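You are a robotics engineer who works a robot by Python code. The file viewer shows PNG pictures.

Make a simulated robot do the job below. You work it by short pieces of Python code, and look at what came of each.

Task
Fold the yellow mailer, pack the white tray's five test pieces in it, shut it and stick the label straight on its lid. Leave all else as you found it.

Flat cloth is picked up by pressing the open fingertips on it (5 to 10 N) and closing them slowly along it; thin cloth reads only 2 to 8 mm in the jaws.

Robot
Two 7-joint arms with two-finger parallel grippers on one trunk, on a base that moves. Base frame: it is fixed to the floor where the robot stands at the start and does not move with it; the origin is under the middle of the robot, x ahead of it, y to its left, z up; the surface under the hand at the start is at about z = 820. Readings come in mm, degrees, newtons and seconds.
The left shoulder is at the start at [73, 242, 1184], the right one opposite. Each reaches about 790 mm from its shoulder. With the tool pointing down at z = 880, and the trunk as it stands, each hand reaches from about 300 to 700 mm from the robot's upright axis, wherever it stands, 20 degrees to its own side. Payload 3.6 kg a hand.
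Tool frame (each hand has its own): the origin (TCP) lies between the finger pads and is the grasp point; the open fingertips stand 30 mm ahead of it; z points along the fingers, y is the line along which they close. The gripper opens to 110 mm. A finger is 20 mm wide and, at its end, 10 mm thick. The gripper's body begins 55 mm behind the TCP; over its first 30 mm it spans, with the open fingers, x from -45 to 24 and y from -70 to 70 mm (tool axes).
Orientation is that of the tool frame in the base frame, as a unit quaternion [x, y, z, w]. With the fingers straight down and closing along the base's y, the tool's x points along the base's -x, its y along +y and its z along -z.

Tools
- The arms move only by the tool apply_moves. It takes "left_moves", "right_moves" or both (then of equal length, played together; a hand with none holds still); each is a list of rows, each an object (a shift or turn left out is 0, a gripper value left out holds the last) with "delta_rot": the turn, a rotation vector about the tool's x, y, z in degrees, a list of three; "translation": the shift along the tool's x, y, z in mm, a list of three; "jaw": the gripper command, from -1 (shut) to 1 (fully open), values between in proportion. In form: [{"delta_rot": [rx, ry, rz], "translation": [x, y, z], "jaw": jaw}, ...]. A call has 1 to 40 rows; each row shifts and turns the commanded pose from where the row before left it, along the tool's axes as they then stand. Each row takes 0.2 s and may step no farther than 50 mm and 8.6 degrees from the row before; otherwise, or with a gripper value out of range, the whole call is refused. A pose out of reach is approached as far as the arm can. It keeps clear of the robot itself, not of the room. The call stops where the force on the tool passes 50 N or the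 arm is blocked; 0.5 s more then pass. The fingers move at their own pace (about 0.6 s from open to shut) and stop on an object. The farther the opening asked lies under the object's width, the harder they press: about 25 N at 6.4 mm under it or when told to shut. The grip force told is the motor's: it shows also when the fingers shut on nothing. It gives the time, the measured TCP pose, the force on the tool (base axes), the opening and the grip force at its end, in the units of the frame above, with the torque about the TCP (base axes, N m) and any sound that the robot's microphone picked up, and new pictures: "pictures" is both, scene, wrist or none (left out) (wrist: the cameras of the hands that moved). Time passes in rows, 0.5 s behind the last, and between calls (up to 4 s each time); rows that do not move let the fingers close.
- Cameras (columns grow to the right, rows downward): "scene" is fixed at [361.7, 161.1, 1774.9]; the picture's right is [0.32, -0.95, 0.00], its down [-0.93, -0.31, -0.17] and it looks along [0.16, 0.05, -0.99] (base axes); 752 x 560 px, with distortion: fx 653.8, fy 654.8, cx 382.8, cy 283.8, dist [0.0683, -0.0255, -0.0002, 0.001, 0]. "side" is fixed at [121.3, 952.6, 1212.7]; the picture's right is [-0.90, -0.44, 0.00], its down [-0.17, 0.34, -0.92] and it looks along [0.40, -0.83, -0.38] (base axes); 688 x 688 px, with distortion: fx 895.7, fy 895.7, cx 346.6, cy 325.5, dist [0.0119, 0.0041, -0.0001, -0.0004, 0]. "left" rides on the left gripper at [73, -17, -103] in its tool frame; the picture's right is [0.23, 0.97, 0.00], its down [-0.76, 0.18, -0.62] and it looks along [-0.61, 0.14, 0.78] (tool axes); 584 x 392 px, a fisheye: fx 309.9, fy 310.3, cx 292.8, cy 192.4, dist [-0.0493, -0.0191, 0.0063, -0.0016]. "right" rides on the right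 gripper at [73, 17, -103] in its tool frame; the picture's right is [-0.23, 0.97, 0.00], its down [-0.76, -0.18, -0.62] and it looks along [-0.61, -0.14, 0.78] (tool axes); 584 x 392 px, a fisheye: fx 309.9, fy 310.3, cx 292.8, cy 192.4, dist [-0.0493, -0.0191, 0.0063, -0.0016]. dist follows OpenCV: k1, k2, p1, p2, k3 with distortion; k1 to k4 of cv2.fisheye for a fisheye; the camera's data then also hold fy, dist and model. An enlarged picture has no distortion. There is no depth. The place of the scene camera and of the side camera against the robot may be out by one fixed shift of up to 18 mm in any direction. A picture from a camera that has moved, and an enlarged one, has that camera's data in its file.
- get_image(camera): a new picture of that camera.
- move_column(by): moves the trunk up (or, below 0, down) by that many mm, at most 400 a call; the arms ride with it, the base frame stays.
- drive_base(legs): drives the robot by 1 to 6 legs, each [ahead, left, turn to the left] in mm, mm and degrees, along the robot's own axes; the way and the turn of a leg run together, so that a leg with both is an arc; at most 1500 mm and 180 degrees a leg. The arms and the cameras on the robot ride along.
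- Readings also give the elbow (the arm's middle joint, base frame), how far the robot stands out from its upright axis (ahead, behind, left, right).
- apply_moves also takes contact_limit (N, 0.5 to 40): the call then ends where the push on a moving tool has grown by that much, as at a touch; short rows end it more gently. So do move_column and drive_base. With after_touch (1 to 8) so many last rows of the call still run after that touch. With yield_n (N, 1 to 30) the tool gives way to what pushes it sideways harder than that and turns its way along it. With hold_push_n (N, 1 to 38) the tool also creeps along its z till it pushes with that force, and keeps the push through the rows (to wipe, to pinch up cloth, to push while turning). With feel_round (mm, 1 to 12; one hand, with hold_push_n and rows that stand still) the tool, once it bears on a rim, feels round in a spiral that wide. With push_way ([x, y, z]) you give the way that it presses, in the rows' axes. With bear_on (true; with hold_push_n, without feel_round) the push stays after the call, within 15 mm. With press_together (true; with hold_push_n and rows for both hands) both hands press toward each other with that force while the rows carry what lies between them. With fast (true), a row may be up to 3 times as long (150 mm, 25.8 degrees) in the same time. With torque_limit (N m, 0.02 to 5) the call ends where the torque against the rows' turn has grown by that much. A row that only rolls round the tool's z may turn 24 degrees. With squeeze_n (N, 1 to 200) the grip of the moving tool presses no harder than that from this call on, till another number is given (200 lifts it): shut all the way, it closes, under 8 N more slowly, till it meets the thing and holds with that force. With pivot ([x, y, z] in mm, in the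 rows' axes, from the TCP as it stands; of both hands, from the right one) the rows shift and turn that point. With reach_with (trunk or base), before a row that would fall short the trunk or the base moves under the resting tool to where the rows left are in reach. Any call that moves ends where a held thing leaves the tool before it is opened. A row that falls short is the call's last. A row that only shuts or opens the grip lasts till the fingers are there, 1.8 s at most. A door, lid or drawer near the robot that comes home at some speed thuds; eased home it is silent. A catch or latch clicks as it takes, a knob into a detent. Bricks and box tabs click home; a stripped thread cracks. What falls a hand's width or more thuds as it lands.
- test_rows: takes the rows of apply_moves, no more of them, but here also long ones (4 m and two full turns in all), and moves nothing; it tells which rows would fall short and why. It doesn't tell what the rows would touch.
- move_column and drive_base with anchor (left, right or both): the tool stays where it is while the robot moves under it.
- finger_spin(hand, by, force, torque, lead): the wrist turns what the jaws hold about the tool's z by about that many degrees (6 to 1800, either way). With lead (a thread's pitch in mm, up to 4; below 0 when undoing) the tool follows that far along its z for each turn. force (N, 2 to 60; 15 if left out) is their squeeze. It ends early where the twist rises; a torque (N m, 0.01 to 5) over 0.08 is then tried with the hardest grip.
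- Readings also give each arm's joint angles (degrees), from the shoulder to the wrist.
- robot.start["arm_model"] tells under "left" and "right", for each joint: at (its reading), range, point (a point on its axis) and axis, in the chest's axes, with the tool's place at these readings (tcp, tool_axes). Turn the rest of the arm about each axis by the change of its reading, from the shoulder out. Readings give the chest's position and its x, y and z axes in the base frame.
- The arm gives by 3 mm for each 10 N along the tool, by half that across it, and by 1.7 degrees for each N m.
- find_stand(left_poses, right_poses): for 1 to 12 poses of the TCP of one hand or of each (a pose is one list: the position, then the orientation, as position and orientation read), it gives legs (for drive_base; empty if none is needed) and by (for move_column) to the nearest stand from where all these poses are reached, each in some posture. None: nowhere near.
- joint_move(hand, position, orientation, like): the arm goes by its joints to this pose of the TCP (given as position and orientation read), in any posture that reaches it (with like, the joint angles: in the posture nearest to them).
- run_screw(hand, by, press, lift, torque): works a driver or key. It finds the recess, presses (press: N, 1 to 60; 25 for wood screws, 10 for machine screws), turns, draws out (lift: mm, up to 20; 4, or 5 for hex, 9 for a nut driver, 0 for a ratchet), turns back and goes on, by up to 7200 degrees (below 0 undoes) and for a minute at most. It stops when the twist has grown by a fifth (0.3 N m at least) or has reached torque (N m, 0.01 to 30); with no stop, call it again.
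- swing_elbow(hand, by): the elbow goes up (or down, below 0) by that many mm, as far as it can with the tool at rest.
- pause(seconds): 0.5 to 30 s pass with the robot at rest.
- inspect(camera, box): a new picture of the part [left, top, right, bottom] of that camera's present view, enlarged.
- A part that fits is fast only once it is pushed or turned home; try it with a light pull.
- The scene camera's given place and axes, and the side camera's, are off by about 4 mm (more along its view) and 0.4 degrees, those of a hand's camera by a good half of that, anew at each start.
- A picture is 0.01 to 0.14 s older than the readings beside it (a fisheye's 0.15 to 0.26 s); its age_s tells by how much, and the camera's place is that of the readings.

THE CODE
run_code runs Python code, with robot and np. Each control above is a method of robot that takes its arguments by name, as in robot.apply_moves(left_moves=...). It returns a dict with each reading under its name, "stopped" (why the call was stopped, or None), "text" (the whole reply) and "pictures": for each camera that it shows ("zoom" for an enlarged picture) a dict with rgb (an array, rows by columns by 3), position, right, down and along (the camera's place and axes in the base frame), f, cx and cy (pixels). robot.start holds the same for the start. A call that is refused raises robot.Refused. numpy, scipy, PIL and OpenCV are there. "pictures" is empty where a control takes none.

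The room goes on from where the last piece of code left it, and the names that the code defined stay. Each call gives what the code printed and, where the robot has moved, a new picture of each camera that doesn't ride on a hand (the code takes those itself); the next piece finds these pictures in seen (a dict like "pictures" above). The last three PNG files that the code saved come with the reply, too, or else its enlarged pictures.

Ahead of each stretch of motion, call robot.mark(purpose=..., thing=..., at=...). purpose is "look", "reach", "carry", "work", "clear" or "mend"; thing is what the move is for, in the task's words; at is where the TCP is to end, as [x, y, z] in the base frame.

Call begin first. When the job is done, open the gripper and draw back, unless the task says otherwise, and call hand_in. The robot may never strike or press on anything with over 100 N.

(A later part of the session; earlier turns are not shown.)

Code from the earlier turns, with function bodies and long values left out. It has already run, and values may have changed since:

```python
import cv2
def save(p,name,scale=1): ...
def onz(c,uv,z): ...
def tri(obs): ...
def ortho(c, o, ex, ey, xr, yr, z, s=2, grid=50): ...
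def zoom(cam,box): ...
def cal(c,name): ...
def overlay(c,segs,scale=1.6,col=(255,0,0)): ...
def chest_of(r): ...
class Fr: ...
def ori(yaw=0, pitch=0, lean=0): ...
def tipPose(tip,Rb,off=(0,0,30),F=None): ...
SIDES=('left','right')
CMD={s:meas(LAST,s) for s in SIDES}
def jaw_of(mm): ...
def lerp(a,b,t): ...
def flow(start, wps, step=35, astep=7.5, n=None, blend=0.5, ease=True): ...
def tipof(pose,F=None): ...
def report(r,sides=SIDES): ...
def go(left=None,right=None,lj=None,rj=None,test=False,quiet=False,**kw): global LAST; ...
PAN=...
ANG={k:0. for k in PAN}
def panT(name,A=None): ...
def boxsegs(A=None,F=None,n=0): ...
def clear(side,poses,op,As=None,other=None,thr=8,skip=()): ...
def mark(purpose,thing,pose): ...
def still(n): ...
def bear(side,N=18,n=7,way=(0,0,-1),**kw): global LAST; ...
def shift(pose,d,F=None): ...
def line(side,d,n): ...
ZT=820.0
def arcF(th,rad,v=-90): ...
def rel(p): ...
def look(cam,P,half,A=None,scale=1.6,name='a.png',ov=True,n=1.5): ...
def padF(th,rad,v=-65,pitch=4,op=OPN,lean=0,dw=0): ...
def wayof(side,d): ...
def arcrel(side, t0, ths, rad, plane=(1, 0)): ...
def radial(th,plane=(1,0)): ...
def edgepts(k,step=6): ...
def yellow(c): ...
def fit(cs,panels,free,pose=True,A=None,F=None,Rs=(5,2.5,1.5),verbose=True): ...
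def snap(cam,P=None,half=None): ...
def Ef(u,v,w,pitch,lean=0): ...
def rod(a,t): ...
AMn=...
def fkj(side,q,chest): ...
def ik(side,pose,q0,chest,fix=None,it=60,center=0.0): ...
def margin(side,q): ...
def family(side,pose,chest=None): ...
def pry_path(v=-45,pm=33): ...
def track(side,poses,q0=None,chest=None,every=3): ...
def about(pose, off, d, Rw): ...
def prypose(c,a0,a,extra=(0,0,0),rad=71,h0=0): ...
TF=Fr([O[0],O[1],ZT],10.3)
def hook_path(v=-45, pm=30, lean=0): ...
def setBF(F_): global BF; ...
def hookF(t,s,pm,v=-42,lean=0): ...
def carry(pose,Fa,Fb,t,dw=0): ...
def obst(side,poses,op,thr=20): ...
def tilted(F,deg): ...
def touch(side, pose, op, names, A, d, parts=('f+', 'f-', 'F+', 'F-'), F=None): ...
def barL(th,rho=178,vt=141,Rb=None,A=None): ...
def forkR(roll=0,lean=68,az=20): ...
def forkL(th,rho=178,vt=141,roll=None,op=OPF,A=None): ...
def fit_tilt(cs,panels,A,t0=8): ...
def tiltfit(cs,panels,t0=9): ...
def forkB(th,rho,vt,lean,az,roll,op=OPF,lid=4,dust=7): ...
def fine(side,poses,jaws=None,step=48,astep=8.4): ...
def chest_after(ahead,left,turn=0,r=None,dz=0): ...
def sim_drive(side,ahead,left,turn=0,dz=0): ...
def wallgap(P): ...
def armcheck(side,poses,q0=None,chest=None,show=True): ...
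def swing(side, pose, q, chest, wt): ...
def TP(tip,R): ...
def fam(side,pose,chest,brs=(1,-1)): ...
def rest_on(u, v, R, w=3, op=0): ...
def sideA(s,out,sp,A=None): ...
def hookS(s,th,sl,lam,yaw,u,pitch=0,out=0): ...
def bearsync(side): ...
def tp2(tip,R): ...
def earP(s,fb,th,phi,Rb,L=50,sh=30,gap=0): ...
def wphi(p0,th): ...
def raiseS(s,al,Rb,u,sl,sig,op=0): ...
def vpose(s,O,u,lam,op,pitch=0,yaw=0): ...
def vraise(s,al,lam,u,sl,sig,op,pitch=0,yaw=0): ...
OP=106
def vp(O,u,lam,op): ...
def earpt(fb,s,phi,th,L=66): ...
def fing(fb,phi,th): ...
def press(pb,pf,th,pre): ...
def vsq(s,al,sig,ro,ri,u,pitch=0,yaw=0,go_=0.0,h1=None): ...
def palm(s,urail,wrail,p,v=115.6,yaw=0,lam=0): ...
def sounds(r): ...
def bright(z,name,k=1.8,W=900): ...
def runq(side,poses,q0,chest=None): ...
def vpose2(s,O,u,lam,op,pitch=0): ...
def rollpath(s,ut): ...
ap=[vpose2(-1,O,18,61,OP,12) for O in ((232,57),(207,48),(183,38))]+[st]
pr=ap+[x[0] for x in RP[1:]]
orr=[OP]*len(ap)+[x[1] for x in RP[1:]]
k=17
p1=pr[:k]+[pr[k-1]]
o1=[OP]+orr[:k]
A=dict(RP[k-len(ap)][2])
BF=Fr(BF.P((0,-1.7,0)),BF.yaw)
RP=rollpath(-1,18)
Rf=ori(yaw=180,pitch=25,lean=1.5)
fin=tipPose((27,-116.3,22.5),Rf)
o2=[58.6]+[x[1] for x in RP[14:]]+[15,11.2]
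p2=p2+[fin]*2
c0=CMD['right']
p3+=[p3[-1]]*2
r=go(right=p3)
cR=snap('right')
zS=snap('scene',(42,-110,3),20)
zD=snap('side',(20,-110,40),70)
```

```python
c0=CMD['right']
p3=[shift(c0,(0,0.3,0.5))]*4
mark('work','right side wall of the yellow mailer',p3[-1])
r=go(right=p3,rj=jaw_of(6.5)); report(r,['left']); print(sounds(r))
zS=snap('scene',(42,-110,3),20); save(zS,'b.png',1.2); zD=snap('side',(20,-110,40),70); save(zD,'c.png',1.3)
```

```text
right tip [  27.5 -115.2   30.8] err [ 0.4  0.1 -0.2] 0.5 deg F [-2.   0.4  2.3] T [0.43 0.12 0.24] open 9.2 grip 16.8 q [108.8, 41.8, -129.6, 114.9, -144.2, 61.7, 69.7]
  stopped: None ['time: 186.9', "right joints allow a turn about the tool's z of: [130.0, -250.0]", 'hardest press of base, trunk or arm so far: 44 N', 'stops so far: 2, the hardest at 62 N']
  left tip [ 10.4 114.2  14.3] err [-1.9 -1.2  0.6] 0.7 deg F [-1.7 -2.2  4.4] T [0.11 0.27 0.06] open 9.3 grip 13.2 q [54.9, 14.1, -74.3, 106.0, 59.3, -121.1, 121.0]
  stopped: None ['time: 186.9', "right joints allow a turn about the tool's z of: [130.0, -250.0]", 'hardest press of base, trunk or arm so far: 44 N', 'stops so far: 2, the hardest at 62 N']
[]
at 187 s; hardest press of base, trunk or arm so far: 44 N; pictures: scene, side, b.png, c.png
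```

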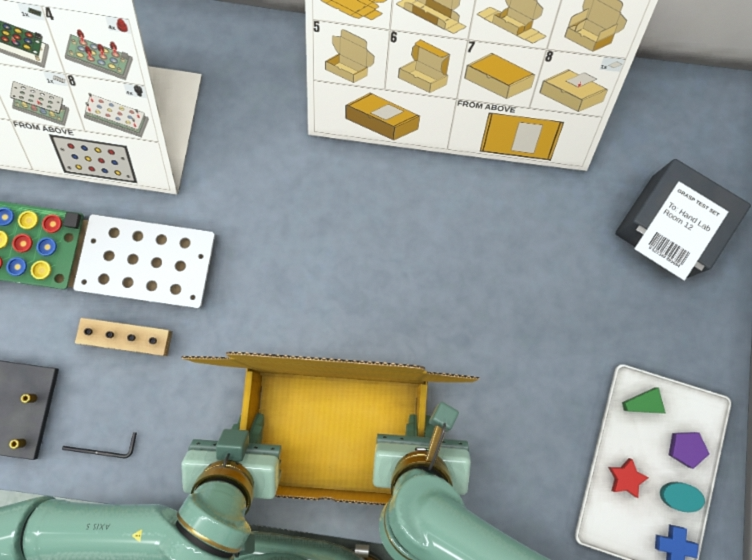

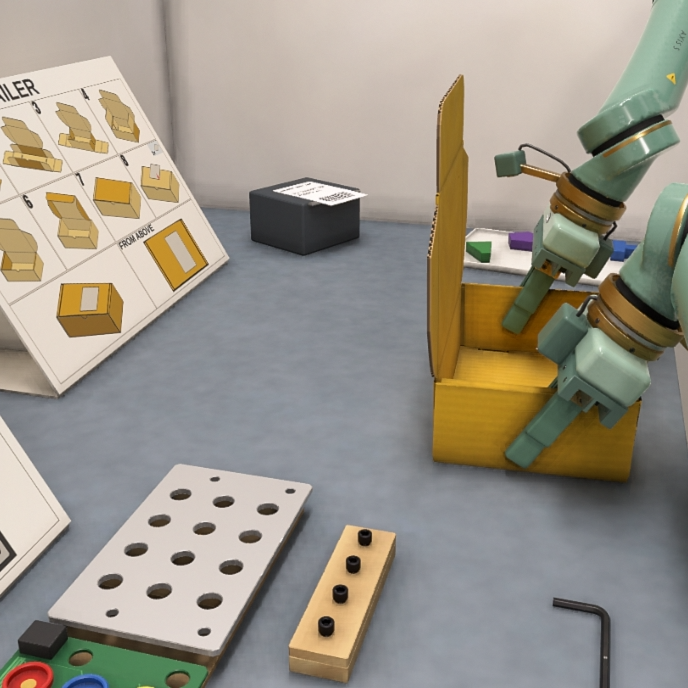

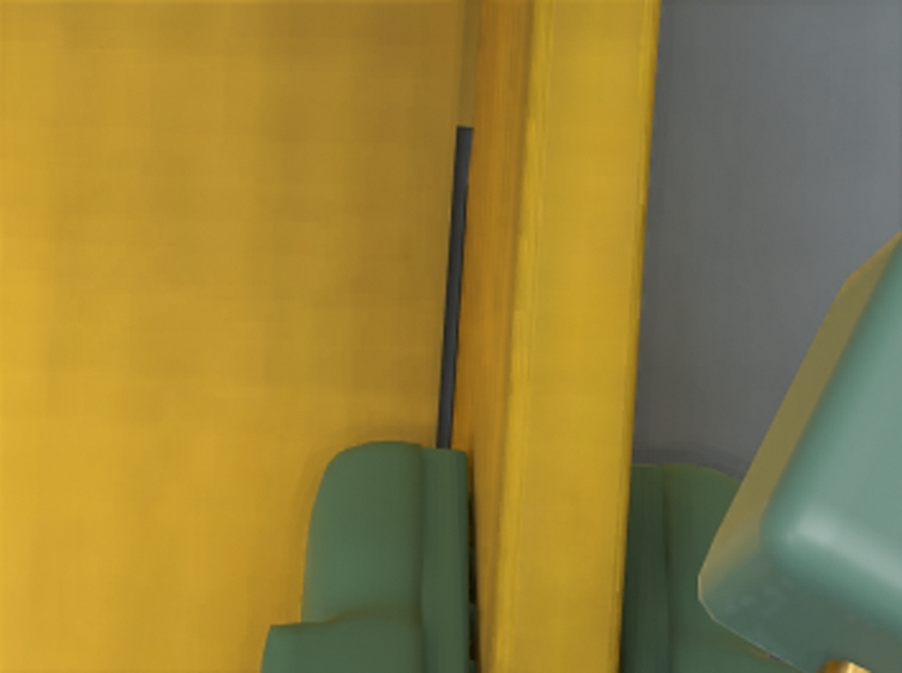

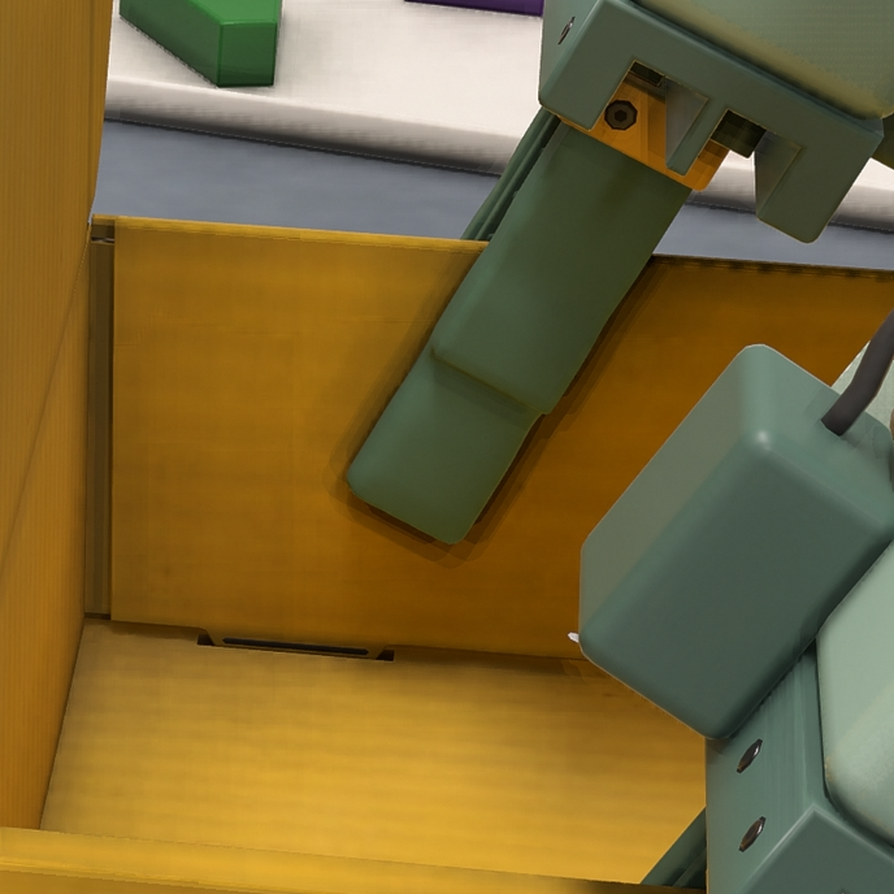

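```python
import time
ANG.update(outR=90,spR=85,inR=95,earFR=90,earBR=90)
c1=snap('scene'); save(c1,'s1.png',1.3)
c2=snap('right'); save(c2,'s2.png',1.6)
c3=snap('left'); save(c3,'s3.png',1.6)
```

```text
at 187 s; hardest press of base, trunk or arm so far: 44 N; pictures: s1.png, s2.png, s3.png
```

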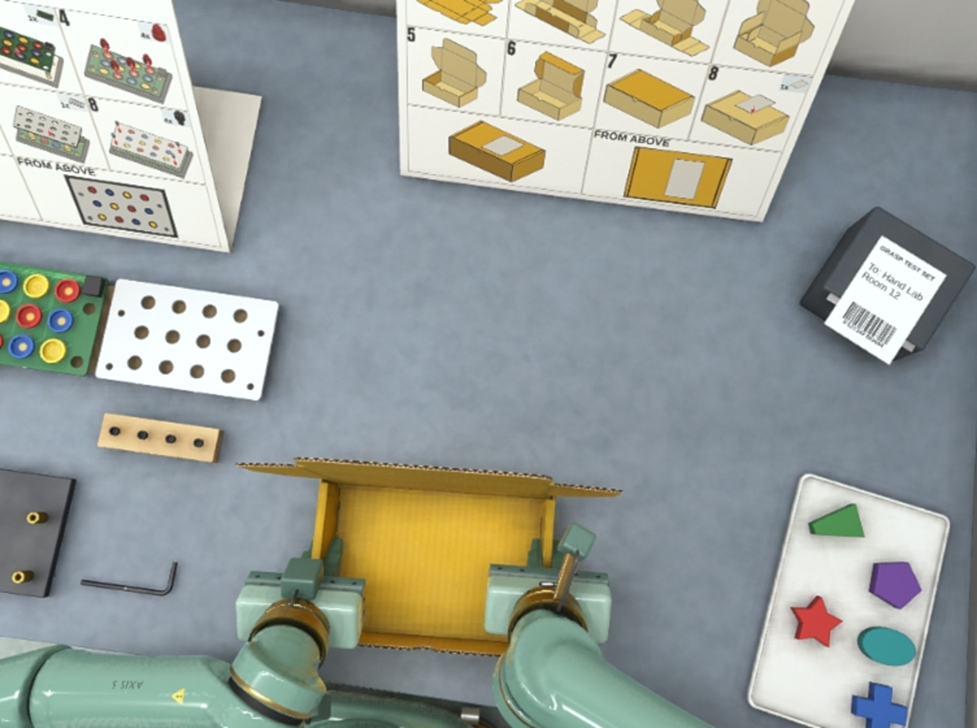

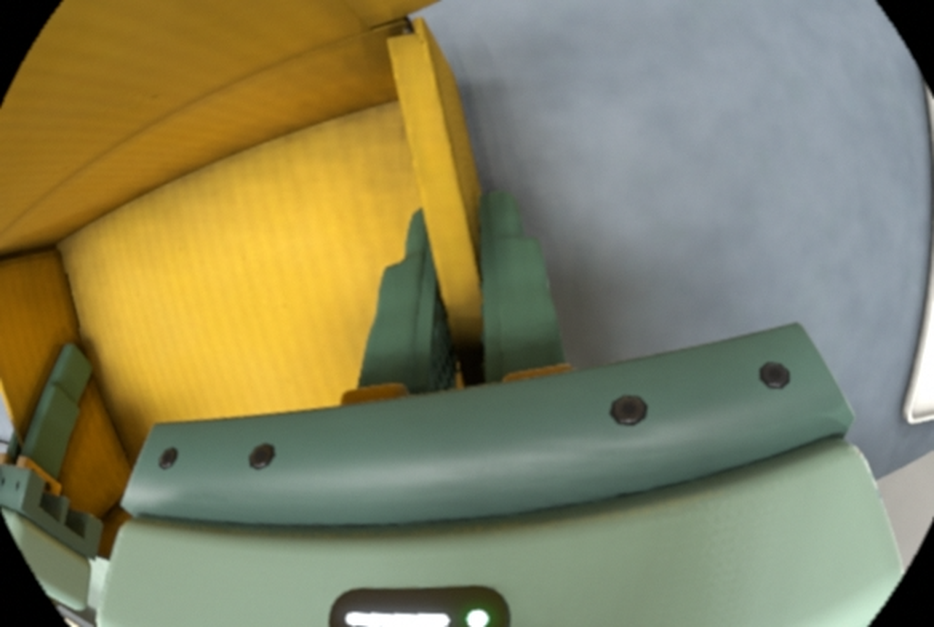

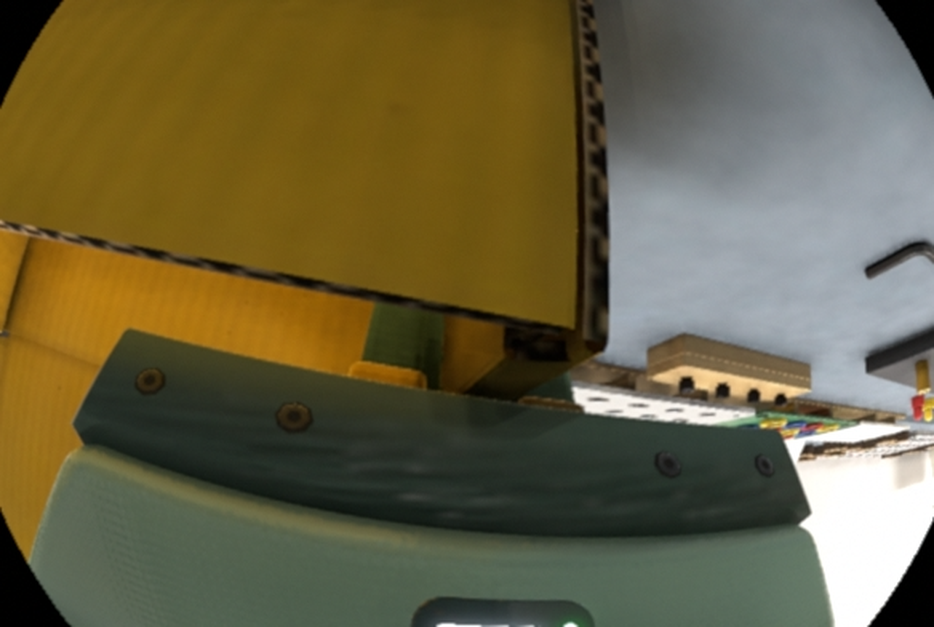

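```python
mark('work','yellow mailer: right side wall, press its tabs home',shift(CMD['right'],(0,0,-4)))
w=CMD['right'][1].T@np.array([0,0,-1.])
r=robot.apply_moves(right_moves=still(6),hold_push_n=30,push_way=[float(x) for x in w]); LAST=r
report(r); print(sounds(r))
c2=snap('right'); save(c2,'s2.png',1.6)
```

```text
left tip [ 10.1 115.6  13.7] err [-2.3  0.   0. ] 0.9 deg F [ 1.4 -1.5  4.5] T [0.14 0.28 0.08] open 9.3 grip 13.1 q [54.9, 14.1, -74.3, 105.9, 59.3, -121.1, 120.9]
  right tip [  27.9 -115.3   16.2] err [  0.6  -0.2 -14.9] 0.9 deg F [-0.3 -0.8 13.5] T [0.44 0.03 0.21] open 9.6 grip 11.7 q [106.0, 41.5, -129.4, 113.5, -146.7, 60.6, 71.1]
  stopped: None ['time: 188.5', "right joints allow a turn about the tool's z of: [130.0, -260.0]", 'heard: click, click', 'hardest press of base, trunk or arm so far: 44 N', 'stops so far: 2, the hardest at 62 N']
['heard: click, click']
at 189 s; hardest press of base, trunk or arm so far: 44 N; pictures: scene, side, s2.png
```

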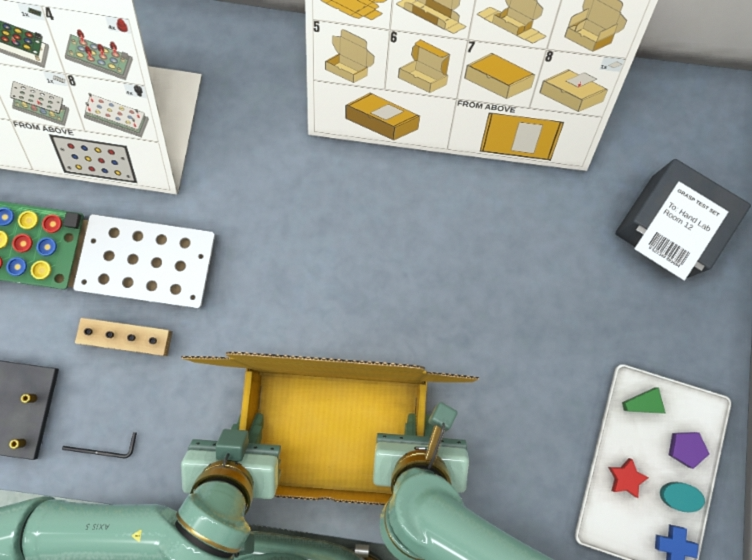

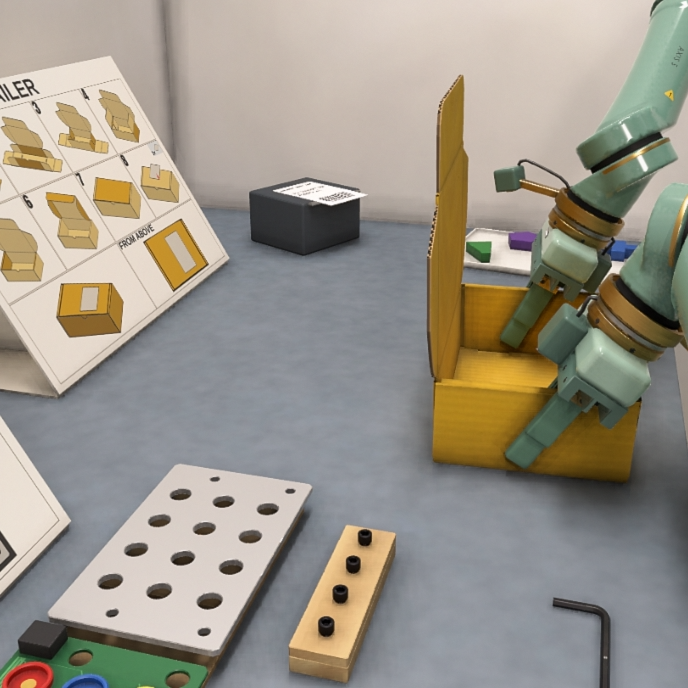

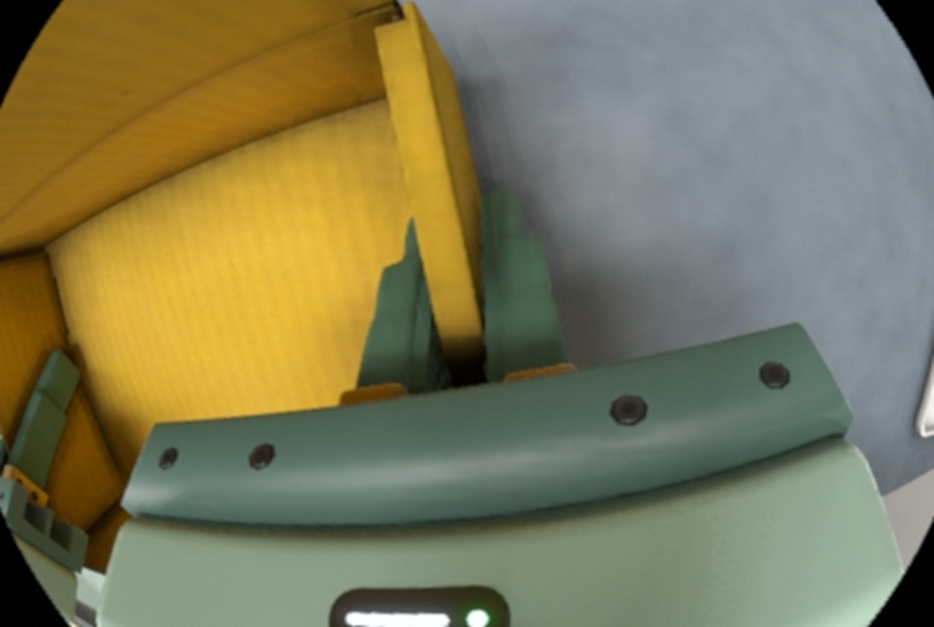

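```python
bearsync('right')
zt=cal(zoom('scene',[560,350,752,560]),'scene'); print(zt['rgb'].shape); save(zt,'s1.png',1.5)
zs=cal(zoom('side',[455,205,665,290]),'side'); print(zs['rgb'].shape); save(zs,'s2.png',1.5)
zc=cal(zoom('scene',[300,0,660,180]),'scene'); save(zc,'s3.png',1.5)
```

```text
(561, 752, 3)
(688, 688, 3)
at 189 s; hardest press of base, trunk or arm so far: 44 N; pictures: s1.png, s2.png, s3.png
```

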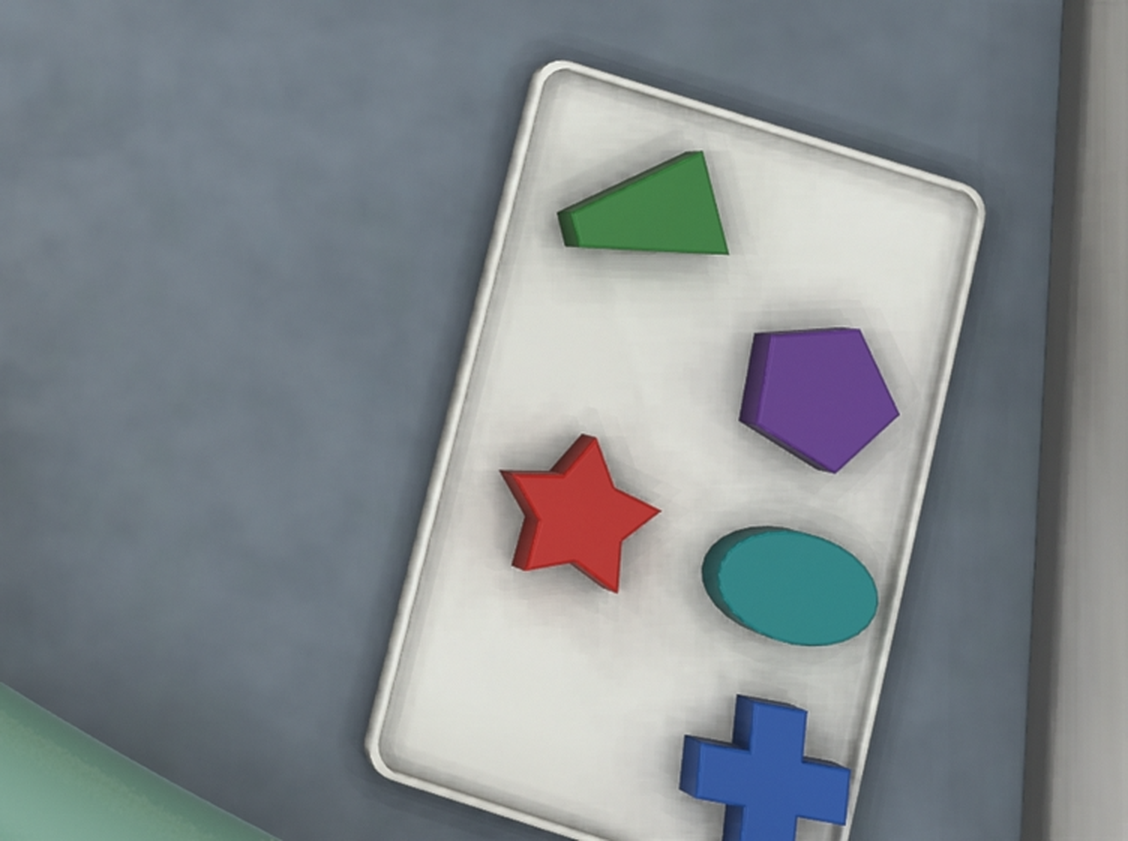

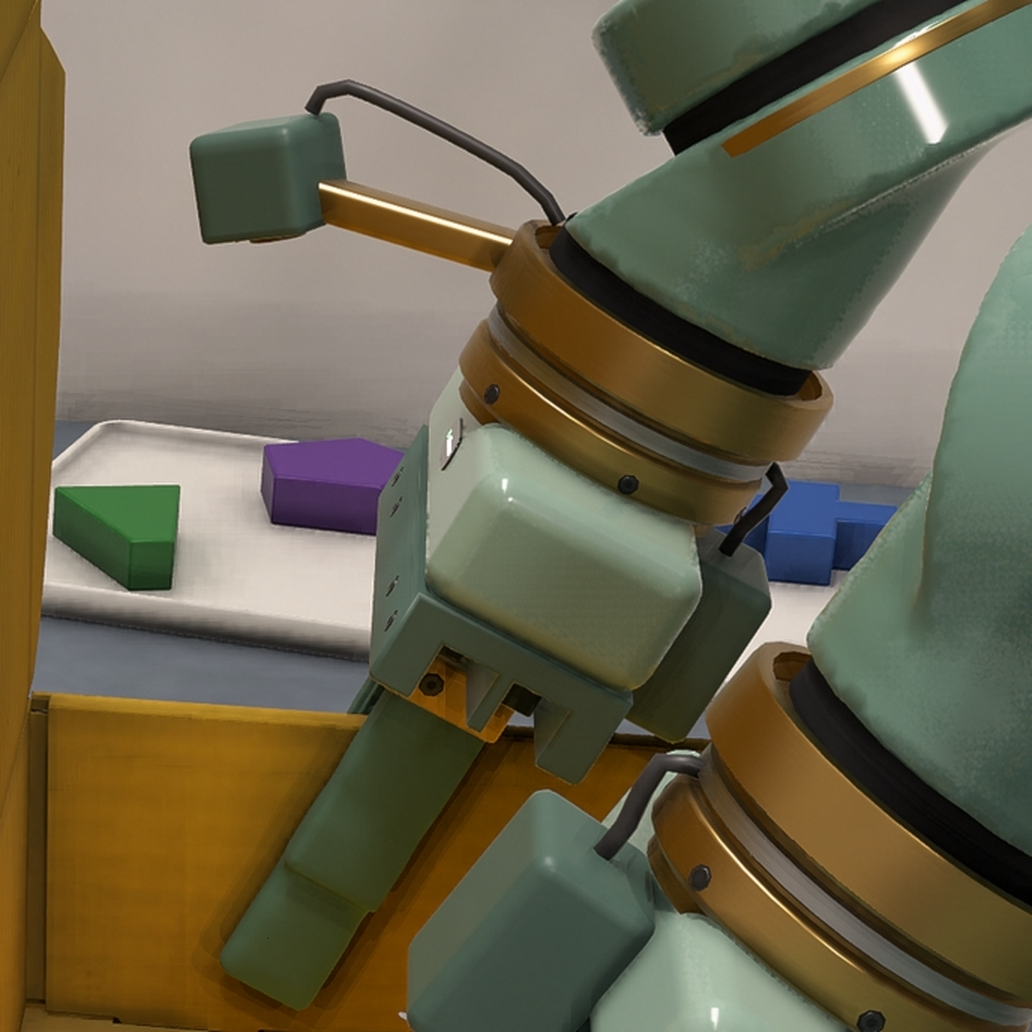

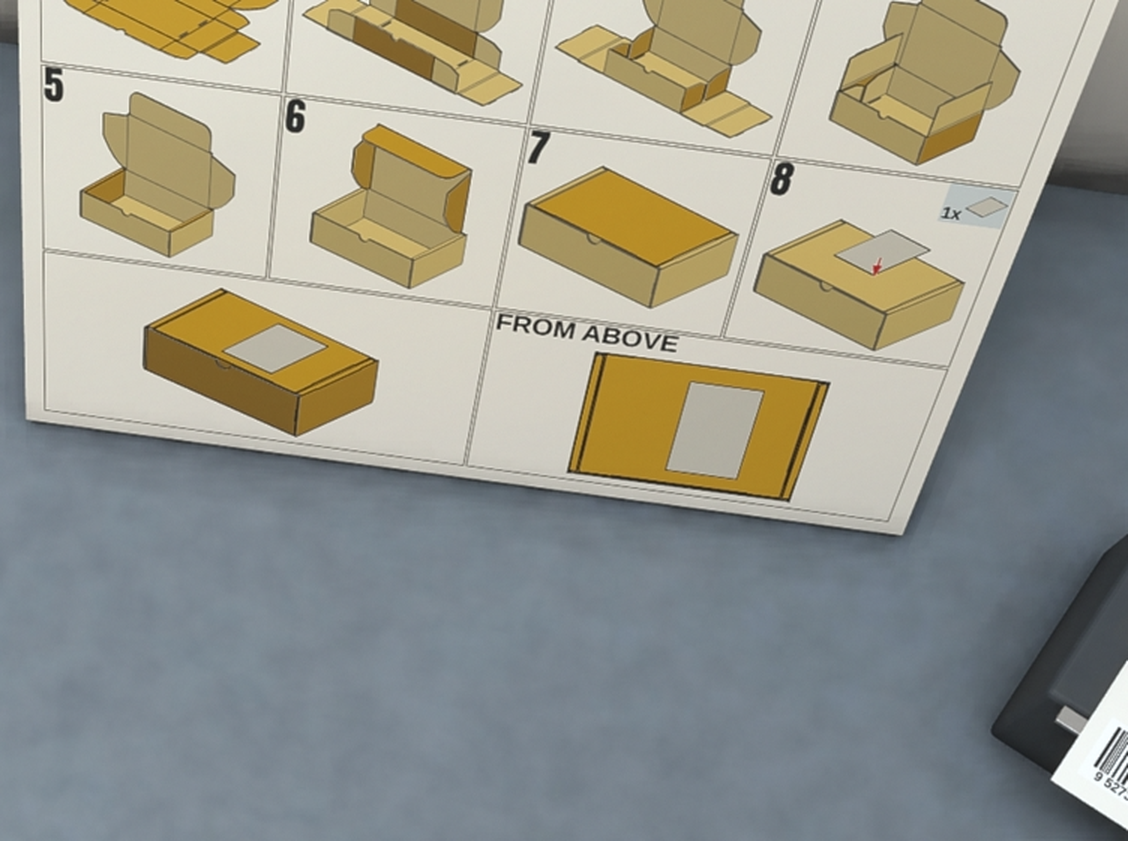

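```python
def px(p,s=1.5): return (np.array(p,float)+0.5)/s-0.5
pairs=[((702,151),(55,486)),((728,254),(180,485)),((579,247),(173,542)),((571,212),(130,542)),((557,213),(130,589)),((565,245),(171,589)),((770,333),(272,477)),((860,329),(263,446)),((899,414),(359,438)),((754,333),(272,523)),((700,742),(767,531)),((695,797),(832,535)),((685,736),(767,580)),((680,790),(831,584))]
for a,b in pairs:
    P,e=tri([(zt,px(a)),(zs,px(b))]); print(TF.inv(P).round(1),np.round(e,1))
```

```text
[  78.  -376.9   18.5] [0.1 0.1]
[  44.4 -388.4   18.2] [0.1 0.1]
[  39.7 -338.1   17.5] [0.1 0.1]
[  50.9 -334.3   17.6] [0.1 0.1]
[  50.3 -334.4    4.2] [0.1 0.1]
[  39.7 -338.1    4. ] [0.2 0.2]
[  20.2 -404.5   17.8] [0. 0.]
[  25.9 -434.8   17.8] [0.1 0.1]
[-3.000e-01 -4.494e+02  1.810e+01] [0.1 0.1]
[  19.4 -405.1    4. ] [0.1 0.1]
[-115.8 -390.7   18. ] [0.1 0.1]
[-133.1 -390.1   18.6] [0.1 0.1]
[-117.  -391.6    3.7] [0.5 0.5]
[-134.1 -391.     4.3] [0.2 0.2]
at 189 s; hardest press of base, trunk or arm so far: 44 N; pictures: none, as the robot has not moved
```

```python
def top(pts,w=18.): return TF.inv(onz(zt,px(pts),ZT+w))[:,:2]
PC={}
PC['green']=top([(571,212),(702,151),(728,254),(579,247)])
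PC['purple']=top([(770,333),(860,329),(899,414),(835,473),(756,424)])
PC['red']=top([(596,437),(611,486),(661,511),(622,542),(618,593),(570,560),(525,570),(538,517),(511,472),(563,474)])
PC['blue']=top([(753,699),(806,711),(803,762),(850,771),(846,824),(797,816),(742,806),(695,797),(700,742),(749,751)])
# teal by colour
im=zt['rgb'].astype(int); m=((im[...,1]>im[...,0]+45)&(im[...,2]>im[...,0]+45)&(abs(im[...,1]-im[...,2])<18)&(im[...,1]>112)).astype(np.uint8)
m[:340]=0; m[440:]=0; m[:,:450]=0
cnt=max(cv2.findContours(m,cv2.RETR_EXTERNAL,cv2.CHAIN_APPROX_NONE)[0],key=len)[:,0].astype(float)
E=TF.inv(onz(zt,cnt,ZT+18))[:,:2]; el=cv2.fitEllipse(E.astype(np.float32)); print(el)
a=np.radians(el[2]); t=np.linspace(0,2*np.pi,37)[:-1]
PC['teal']=np.array(el[0])+np.c_[el[1][0]/2*np.cos(t),el[1][1]/2*np.sin(t)]@np.array([[np.cos(a),np.sin(a)],[-np.sin(a),np.cos(a)]])
for k,v in PC.items():
    if k!='teal': print(k,v.round(1).tolist(),v.mean(0).round(1))
print('tray', top([(555,65),(980,195),(370,755),(845,835)],11).round(1))
```

```text
((-62.04079055786133, -419.1936340332031), (34.79419708251953, 52.24250411987305), 177.4785614013672)
green [[50.9, -334.2], [77.9, -377.1], [44.4, -388.4], [39.5, -337.9]] [  53.2 -359.4]
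purple [[20.1, -404.5], [25.8, -434.7], [-0.4, -449.5], [-22.9, -429.4], [-10.6, -401.9]] [   2.4 -424. ]
red [[-22.6, -348.7], [-37.9, -355.0], [-43.6, -372.3], [-55.5, -360.1], [-72.2, -360.1], [-63.8, -343.3], [-69.2, -328.7], [-51.5, -331.5], [-38.2, -321.3], [-36.3, -338.7]] [ -49.1 -346. ]
blue [[-99.6, -407.2], [-100.9, -424.9], [-117.1, -425.0], [-117.8, -440.5], [-134.6, -440.3], [-134.4, -424.1], [-133.9, -406.0], [-133.3, -390.4], [-115.7, -390.7], [-116.2, -407.0]] [-120.3 -415.6]
tray [[ 100.7 -327.1]
 [  77.1 -476.1]
 [-136.6 -285. ]
 [-139.2 -443.5]]
at 189 s; hardest press of base, trunk or arm so far: 44 N; pictures: none, as the robot has not moved
```

```python
im=ortho(zt,TF.o,TF.R[:,0],TF.R[:,1],(-170,120),(-520,-260),ZT+18,s=3.2,grid=25); im.save('s1.png')
sc=snap('scene')
im=ortho(sc,TF.o,TF.R[:,0],TF.R[:,1],(-250,500),(-560,400),ZT,s=1.15,grid=50); im.save('s2.png')
for k in PAN: print(k, PAN[k])
```

```text
base (None, None, None, [(-76.5, -119), (76.5, -119), (76.5, 119), (-76.5, 119)])
front ('base', (-76.5, 0), (0, 1), [(-76.5, -115.7), (-76.5, 115.7), (-147.7, 115.7), (-147.7, -115.7)])
back ('base', (76.5, 0), (0, -1), [(76.5, -115.7), (76.5, 115.7), (147.8, 115.7), (147.8, -115.7)])
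lid ('back', (147.8, 0), (0, -1), [(147.8, -107.7), (147.8, 107.7), (297.5, 107.7), (297.5, -107.7)])
tuck ('lid', (297.5, 0), (0, -1), [(297.5, -102.7), (297.5, 102.7), (341, 102.7), (349, 101), (356, 96.5), (361, 89), (362.7, 81), (362.7, -81), (361, -89), (356, -96.5), (349, -101), (341, -102.7)])
dustL ('lid', (0, 107.7), (1, 0), [(150.8, 107.7), (152.6, 118), (158, 128), (167, 138.5), (180, 149), (196, 159.5), (214, 169.2), (269.2, 169.2), (291, 107.7)])
earFL ('front', (0, 115.7), (1, 0), [(-80, 115.7), (-80, 184), (-84, 187.8), (-129.7, 187.8), (-142.5, 162.6), (-145.7, 115.7)])
earBL ('back', (0, 115.7), (1, 0), [(80, 115.7), (80, 184), (84, 187.8), (129.7, 187.8), (142.5, 162.6), (145.7, 115.7)])
outL ('base', (0, 119), (1, 0), [(-77, 119), (77, 119), (78, 190.5), (-78, 190.5)])
spL ('outL', (0, 190.5), (1, 0), [(-74, 190.5), (74, 190.5), (74, 197.5), (-74, 197.5)])
inL ('spL', (0, 197.5), (1, 0), [(-74, 197.5), (74, 197.5), (70.8, 265.8), (-70.8, 265.8)])
dustR ('lid', (0, -107.7), (-1, 0), [(150.8, -107.7), (152.6, -118), (158, -128), (167, -138.5), (180, -149), (196, -159.5), (214, -169.2), (269.2, -169.2), (291, -107.7)])
earFR ('front', (0, -115.7), (-1, 0), [(-80, -115.7), (-80, -184), (-84, -187.8), (-129.7, -187.8), (-142.5, -162.6), (-145.7, -115.7)])
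earBR ('back', (0, -115.7), (-1, 0), [(80, -115.7), (80, -184), (84, -187.8), (129.7, -187.8), (142.5, -162.6), (145.7, -115.7)])
outR ('base', (0, -119), (-1, 0), [(-77, -119), (77, -119), (78, -190.5), (-78, -190.5)])
spR ('outR', (0, -190.5), (-1, 0), [(-74, -190.5), (74, -190.5), (74, -197.5), (-74, -197.5)])
inR ('spR', (0, -197.5), (-1, 0), [(-74, -197.5), (74, -197.5), (70.8, -265.8), (-70.8, -265.8)])
at 189 s; hardest press of base, trunk or arm so far: 44 N; pictures: s1.png, s2.png
```

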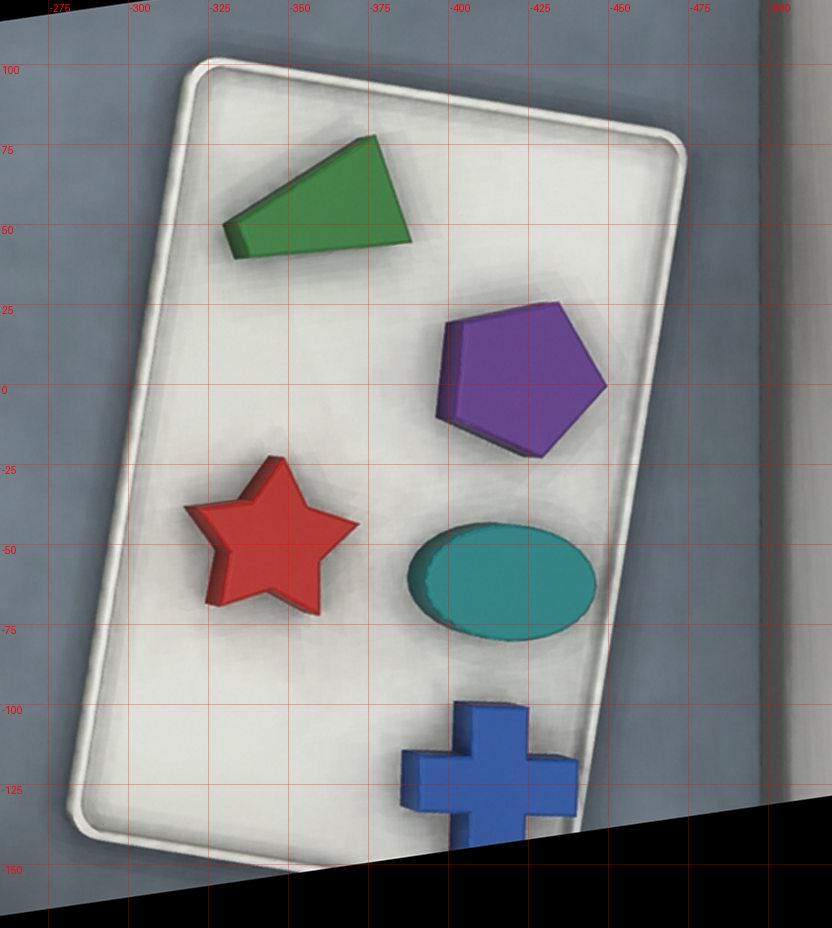

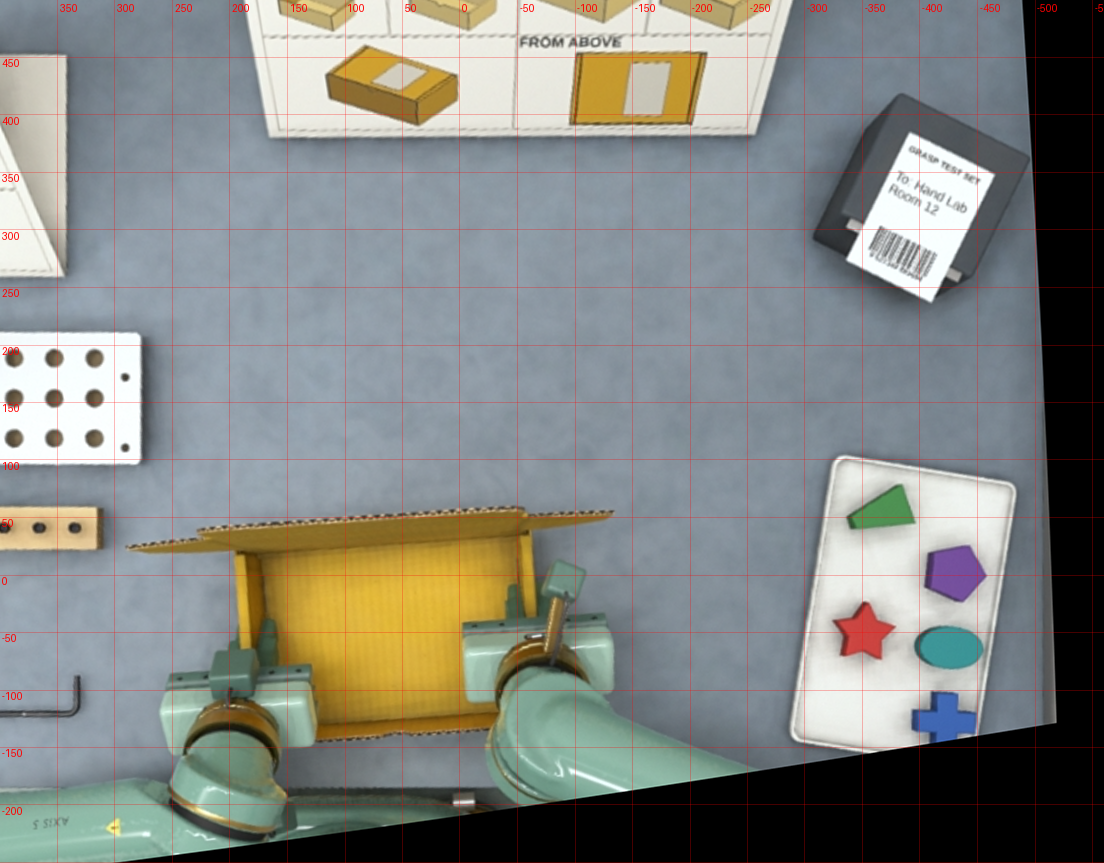

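```python
CH=chest_of(LAST)
for s in SIDES:
    print(s,AMn[s]['rng'].round(0).tolist())
    q=np.array(LAST[s+'_joint angles']); p,R,P,J=fkj(s,q,CH); print(TF.inv(P).round(0).tolist(),TF.inv(p).round(0))
    print('tool-frame joint points',((P-p)@R).round(0).tolist())
    for q4 in (0,30,60,90,120,140):
        q2=q.copy(); q2[3]=q4; P2=fkj(s,q2,CH)[2]; print(q4,np.linalg.norm(P2[5]-P2[1]).round(0),end=' | ')
    print()
```

```text
left [[-66.0, 170.0], [-23.0, 147.0], [-147.0, 147.0], [2.0, 144.0], [-164.0, 164.0], [-164.0, 164.0], [-172.0, 172.0]]
[[-457.0, 326.0, 364.0], [-457.0, 394.0, 364.0], [-391.0, 417.0, 302.0], [-228.0, 443.0, 157.0], [-191.0, 354.0, 159.0], [-161.0, 165.0, 201.0], [-133.0, 167.0, 154.0]] [-62. 171.  39.]
tool-frame joint points [[156.0, 181.0, -479.0], [151.0, 249.0, -476.0], [127.0, 267.0, -388.0], [62.0, 282.0, -178.0], [36.0, 191.0, -163.0], [-0.0, 0.0, -190.0], [0.0, 0.0, -135.0]]
0 600.0 | 30 595.0 | 60 549.0 | 90 466.0 | 120 351.0 | 140 261.0 | 
right [[-66.0, 170.0], [-23.0, 147.0], [-147.0, 147.0], [2.0, 144.0], [-164.0, 164.0], [-164.0, 164.0], [-172.0, 172.0]]
[[-457.0, -21.0, 364.0], [-457.0, -89.0, 364.0], [-387.0, -151.0, 374.0], [-208.0, -279.0, 379.0], [-158.0, -217.0, 324.0], [-110.0, -61.0, 215.0], [-87.0, -60.0, 166.0]] [-28. -58.  44.]
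tool-frame joint points [[-245.0, -61.0, -473.0], [-250.0, 7.0, -474.0], [-187.0, 74.0, -454.0], [-32.0, 213.0, -383.0], [-7.0, 154.0, -311.0], [0.0, -0.0, -190.0], [0.0, 0.0, -135.0]]
0 600.0 | 30 595.0 | 60 549.0 | 90 466.0 | 120 351.0 | 140 261.0 | 
at 189 s; hardest press of base, trunk or arm so far: 44 N; pictures: none, as the robot has not moved
```

```python
def Aof(**k):
    A=dict(ANG); A.update(k); return A
def panPose(name,A,tip,z,x,F=None):
    F=F or BF; R,t=panT(name,A); z=np.array(z,float); z/=np.linalg.norm(z); x=np.array(x,float); x-=z*(x@z); x/=np.linalg.norm(x)
    Rl=np.c_[x,np.cross(z,x),z]; return tipPose(R@np.array(tip,float)+t,R@Rl,F=F)
def dustPose(side,A,s=104,d=42,beta=5,back=0,F=None,cam=None):
    sg=1 if side=='left' else -1; b=np.radians(beta); ax=np.array([np.cos(b),sg*np.sin(b),0])
    return panPose('dustL' if sg>0 else 'dustR',A,np.array([147.8+s,sg*(107.7+d),1.5])+ax*back,-ax,(0,cam or 1,0),F)
def tuckPose(side,A,dt=38,vt=80,back=0,cam=1,gam=90,F=None):
    sg=1 if side=='left' else -1; g=np.radians(gam); ax=np.array([np.cos(g),sg*np.sin(g),0])
    return panPose('tuck',A,np.array([297.5+dt,sg*vt,1.5])+ax*back,-ax,cam*np.array([np.sin(g),-sg*np.cos(g),0]),F)
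def boxF(u,v,yaw): return Fr(TF.P([u,v,0]),TF.yaw+yaw)
def summ(name,side,poses,q0,chest=None):
    Q,I=runq(side,poses,q0,chest); print('  %-10s %-5s n%2d margin %4.0f wall %4.0f table %4.0f err %.3f maxstep %3.0f elbow w %3.0f end'%(name,side,len(poses),I[:,0].min(),I[:,1].min(),I[:,2].min(),I[:,3].max(),np.abs((np.diff(np.vstack([q0,Q]),axis=0)+180)%360-180).max(),I[-1,4]),Q[-1].round(0)); return Q[-1]
for (bu,bv,by) in [(-49.6,55.6,3.5),(20,55,3.5),(60,70,0)]:
    F=boxF(bu,bv,by); print(bu,bv,by)
    for side in SIDES:
        q=np.array(LAST[side+'_joint angles']); p0=CMD[side]
        A0=Aof(); up=shift(p0,(0,0,150))
        w=flow(p0,[up,dustPose(side,A0,back=50,F=F),dustPose(side,A0,F=F)]); q=summ('reach',side,w,q)
        w=[dustPose(side,Aof(dustL=a,dustR=a),F=F) for a in np.linspace(0,94,13)[1:]]; q=summ('flap',side,w,q)
        w=[dustPose(side,Aof(dustL=94,dustR=94,lid=a),F=F) for a in np.linspace(0,60,9)[1:]]; q=summ('lid',side,w,q); qD=q; pD=w[-1]
        A1=Aof(dustL=90,dustR=90,lid=53)
        out=dustPose(side,Aof(dustL=94,dustR=94,lid=60),back=45,F=F)
        for cam in (1,-1):
            w=flow(pD,[out,tuckPose(side,A1,back=50,cam=cam,F=F),tuckPose(side,A1,cam=cam,F=F)]); q=summ('tuck%d'%cam,side,w,qD)
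            w=[tuckPose(side,Aof(lid=53,tuck=a),cam=cam,F=F) for a in np.linspace(0,92,12)[1:]]; q=summ(' roll',side,w,q)
        bs=tipPose((88,0,40),ori(180 if side=='right' else 0,0,0),F=F)
        w=flow(pD,[out,shift(bs,(-60,0,170),F),shift(bs,(5,0,70),F),bs]); q=summ('stop',side,w,qD)
```

```text
-49.6 55.6 3.5
  reach      left  n18 margin   22 wall  999 table   99 err 0.000 maxstep  10 elbow w 325 end [  89.   15.  -69.   75.  126. -128.   18.]
  flap       left  n12 margin   34 wall  999 table  263 err 0.000 maxstep   8 elbow w 405 end [ 106.   11.  -95.   83.  128. -106.  113.]
  lid        left  n 8 margin   -3 wall  999 table  160 err 0.000 maxstep  13 elbow w 359 end [ 101.   -8. -130.  120.   81. -136. -161.]
  tuck1      left  n20 margin   -0 wall  999 table  135 err 0.000 maxstep  15 elbow w 207 end [  54.   46.  -71.  116.  -37.   25. -151.]
   roll      left  n11 margin   -8 wall  999 table   74 err 0.000 maxstep  10 elbow w 123 end [ 31.  35. -47. 108. -70.  45. 124.]
  tuck-1     left  n18 margin  -33 wall  999 table  114 err 0.000 maxstep   8 elbow w 446 end [ 122.  -32.  165.  116.    4. -155. -158.]
   roll      left  n11 margin  -17 wall  999 table   81 err 0.000 maxstep  15 elbow w 397 end [ 111.  -30.  162.  108.    2. -151.  105.]
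  stop       left  n15 margin   -9 wall  999 table  174 err 0.021 maxstep  18 elbow w 304 end [ 86. -31. -77.   4.  99. -97.  69.]
  reach      right n18 margin   19 wall  130 table  175 err 0.000 maxstep  13 elbow w 427 end [ 114.   37. -111.   77.  -99.   97.  -87.]
  flap       right n12 margin   37 wall  158 table  344 err 0.000 maxstep  10 elbow w 414 end [ 111.   40. -101.   97. -115.  101.   25.]
  lid        right n 8 margin   -8 wall  106 table  154 err 0.000 maxstep  19 elbow w 291 end [  81.   55. -120.  141.  131.  102.   79.]
  tuck1      right n18 margin   -4 wall   43 table  108 err 0.000 maxstep  17 elbow w 324 end [  85.   69. -106.  101.  -16.   73.  166.]
   roll      right n11 margin   15 wall   68 table   81 err 0.000 maxstep   9 elbow w 272 end [ 63.  64. -86.  92. -25.  77.  74.]
  tuck-1     right n20 margin   -9 wall   41 table  135 err 0.000 maxstep  23 elbow w 306 end [ 73.  70. -91. 101. -22.  73.  -9.]
   roll      right n11 margin   43 wall   67 table   81 err 0.000 maxstep   9 elbow w 253 end [  53.   63.  -72.   92.  -32.   77. -101.]
  stop       right n15 margin   -9 wall  103 table  168 err 0.000 maxstep  20 elbow w 321 end [  91.   16.  -98.   69. -121.   93.   22.]
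20 55 3.5
  reach      left  n18 margin   24 wall  999 table   98 err 0.000 maxstep  11 elbow w 339 end [  91.    2.  -61.   44.  114. -127.   -2.]
  flap       left  n12 margin   26 wall  999 table  269 err 0.000 maxstep  10 elbow w 375 end [ 100.    3.  -86.   59.  124. -114.  101.]
  lid        left  n 8 margin   10 wall  999 table  136 err 0.000 maxstep  17 elbow w 268 end [  82.    9. -110.  111.   53. -128.  162.]
  tuck1      left  n20 margin   11 wall  999 table  105 err 0.000 maxstep  16 elbow w 156 end [ 45.  33. -50. 101. 139. -47.  65.]
   roll      left  n11 margin   28 wall  999 table   49 err 0.000 maxstep   8 elbow w  86 end [ 28.  13. -23.  92. 124. -75. -17.]
  tuck-1     left  n18 margin    8 wall  999 table  105 err 0.000 maxstep  14 elbow w 369 end [ 103.   33. -131.  101. -109.  -50.  163.]
   roll      left  n11 margin   17 wall  999 table   81 err 0.000 maxstep   9 elbow w 297 end [  87.   34. -118.   92. -128.  -46.   79.]
  stop       left  n15 margin   -9 wall  999 table  147 err 0.405 maxstep  46 elbow w 283 end [ 87. -27. -40.   4.  54. -94.  66.]
  reach      right n17 margin   19 wall  136 table  176 err 0.000 maxstep  14 elbow w 412 end [ 110.   22. -112.   46.  -97.  103. -105.]
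  flap       right n12 margin   36 wall  207 table  344 err 0.000 maxstep  11 elbow w 414 end [ 110.   30. -103.   75. -112.  100.   13.]
  lid        right n 8 margin  -16 wall  115 table  134 err 0.000 maxstep  18 elbow w 297 end [  83.   53. -113.  129.  145.   87.   83.]
  tuck1      right n18 margin    2 wall   54 table  105 err 0.000 maxstep  21 elbow w 329 end [  91.   58. -113.   84.  -12.   82.  163.]
   roll      right n11 margin   18 wall  100 table   81 err 0.000 maxstep   8 elbow w 262 end [ 69.  53. -88.  74. -28.  86.  74.]
  tuck-1     right n20 margin  -11 wall   55 table  135 err 0.000 maxstep  23 elbow w 285 end [ 72.  59. -85.  84. -27.  81.  -6.]
   roll      right n11 margin   60 wall   98 table   81 err 0.000 maxstep   8 elbow w 228 end [ 56.  52. -66.  74. -42.  88. -98.]
  stop       right n15 margin  -12 wall  108 table  144 err 0.000 maxstep  18 elbow w 318 end [  91.    0. -101.   31. -112.   93.    0.]
60 70 0
  reach      left  n18 margin   15 wall  999 table   99 err 0.150 maxstep  26 elbow w 386 end [  87.   -8.  -20.   32.   69. -134.  -18.]
  flap       left  n12 margin  -21 wall  999 table  314 err 0.101 maxstep  21 elbow w 443 end [ 109.  -25.  -19.  -15.   53. -100.   54.]
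  lid        left  n 8 margin  -88 wall  999 table  133 err 0.000 maxstep  27 elbow w 453 end [116. -51.  -6. -85.  40.  45.  -8.]
  tuck1      left  n20 margin -102 wall  999 table  135 err 0.000 maxstep  13 elbow w 324 end [ 88.  25.  68. -63.  42. -66.  21.]
   roll      left  n11 margin  -66 wall  999 table   81 err 0.000 maxstep   9 elbow w 255 end [ 74.  23.  83. -53.  27. -70. -66.]
  tuck-1     left  n18 margin -102 wall  999 table  105 err 0.000 maxstep  14 elbow w 439 end [ 107.   -2.    2.  -63. -122.  105.  -51.]
   roll      left  n11 margin  -66 wall  999 table   81 err 0.000 maxstep   8 elbow w 377 end [  96.    6.   18.  -53. -134.   94. -137.]
  stop       left  n15 margin  -94 wall  999 table  140 err 0.611 maxstep  29 elbow w 324 end [  96.  -31.   23.   -7.  140.   89. -173.]
  reach      right n17 margin  -10 wall  138 table  176 err 0.045 maxstep  33 elbow w 358 end [ 103.    3. -123.    6.  -89.  113. -125.]
  flap       right n12 margin  -41 wall  348 table  268 err 0.000 maxstep  11 elbow w 337 end [  95.  -23. -112.  -39. -112.  120.  -50.]
  lid        right n 8 margin -103 wall  413 table  128 err 0.000 maxstep  19 elbow w 156 end [  29.  -44. -144. -100.  -13.   48.  -62.]
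  tuck1      right n18 margin -111 wall  178 table   62 err 0.000 maxstep  11 elbow w 114 end [  50.    9. -161.  -57.   30.  144.  170.]
   roll      right n11 margin  -59 wall  216 table   57 err 0.000 maxstep  11 elbow w 115 end [  50.    7. -156.  -47.   19.  147.   64.]
  tuck-1     right n20 margin -112 wall  178 table   72 err 0.000 maxstep  14 elbow w 123 end [  53.    3. -149.  -57.    3.  161.  -26.]
   roll      right n11 margin  -59 wall  216 table   57 err 0.000 maxstep   9 elbow w 115 end [  50.    7. -156.  -47.   19.  147. -116.]
  stop       right n15 margin -111 wall  398 table  135 err 0.240 maxstep  29 elbow w 356 end [  92.  -13. -142.    7.  -63.   92.  -11.]
at 189 s; hardest press of base, trunk or arm so far: 44 N; pictures: none, as the robot has not moved
```

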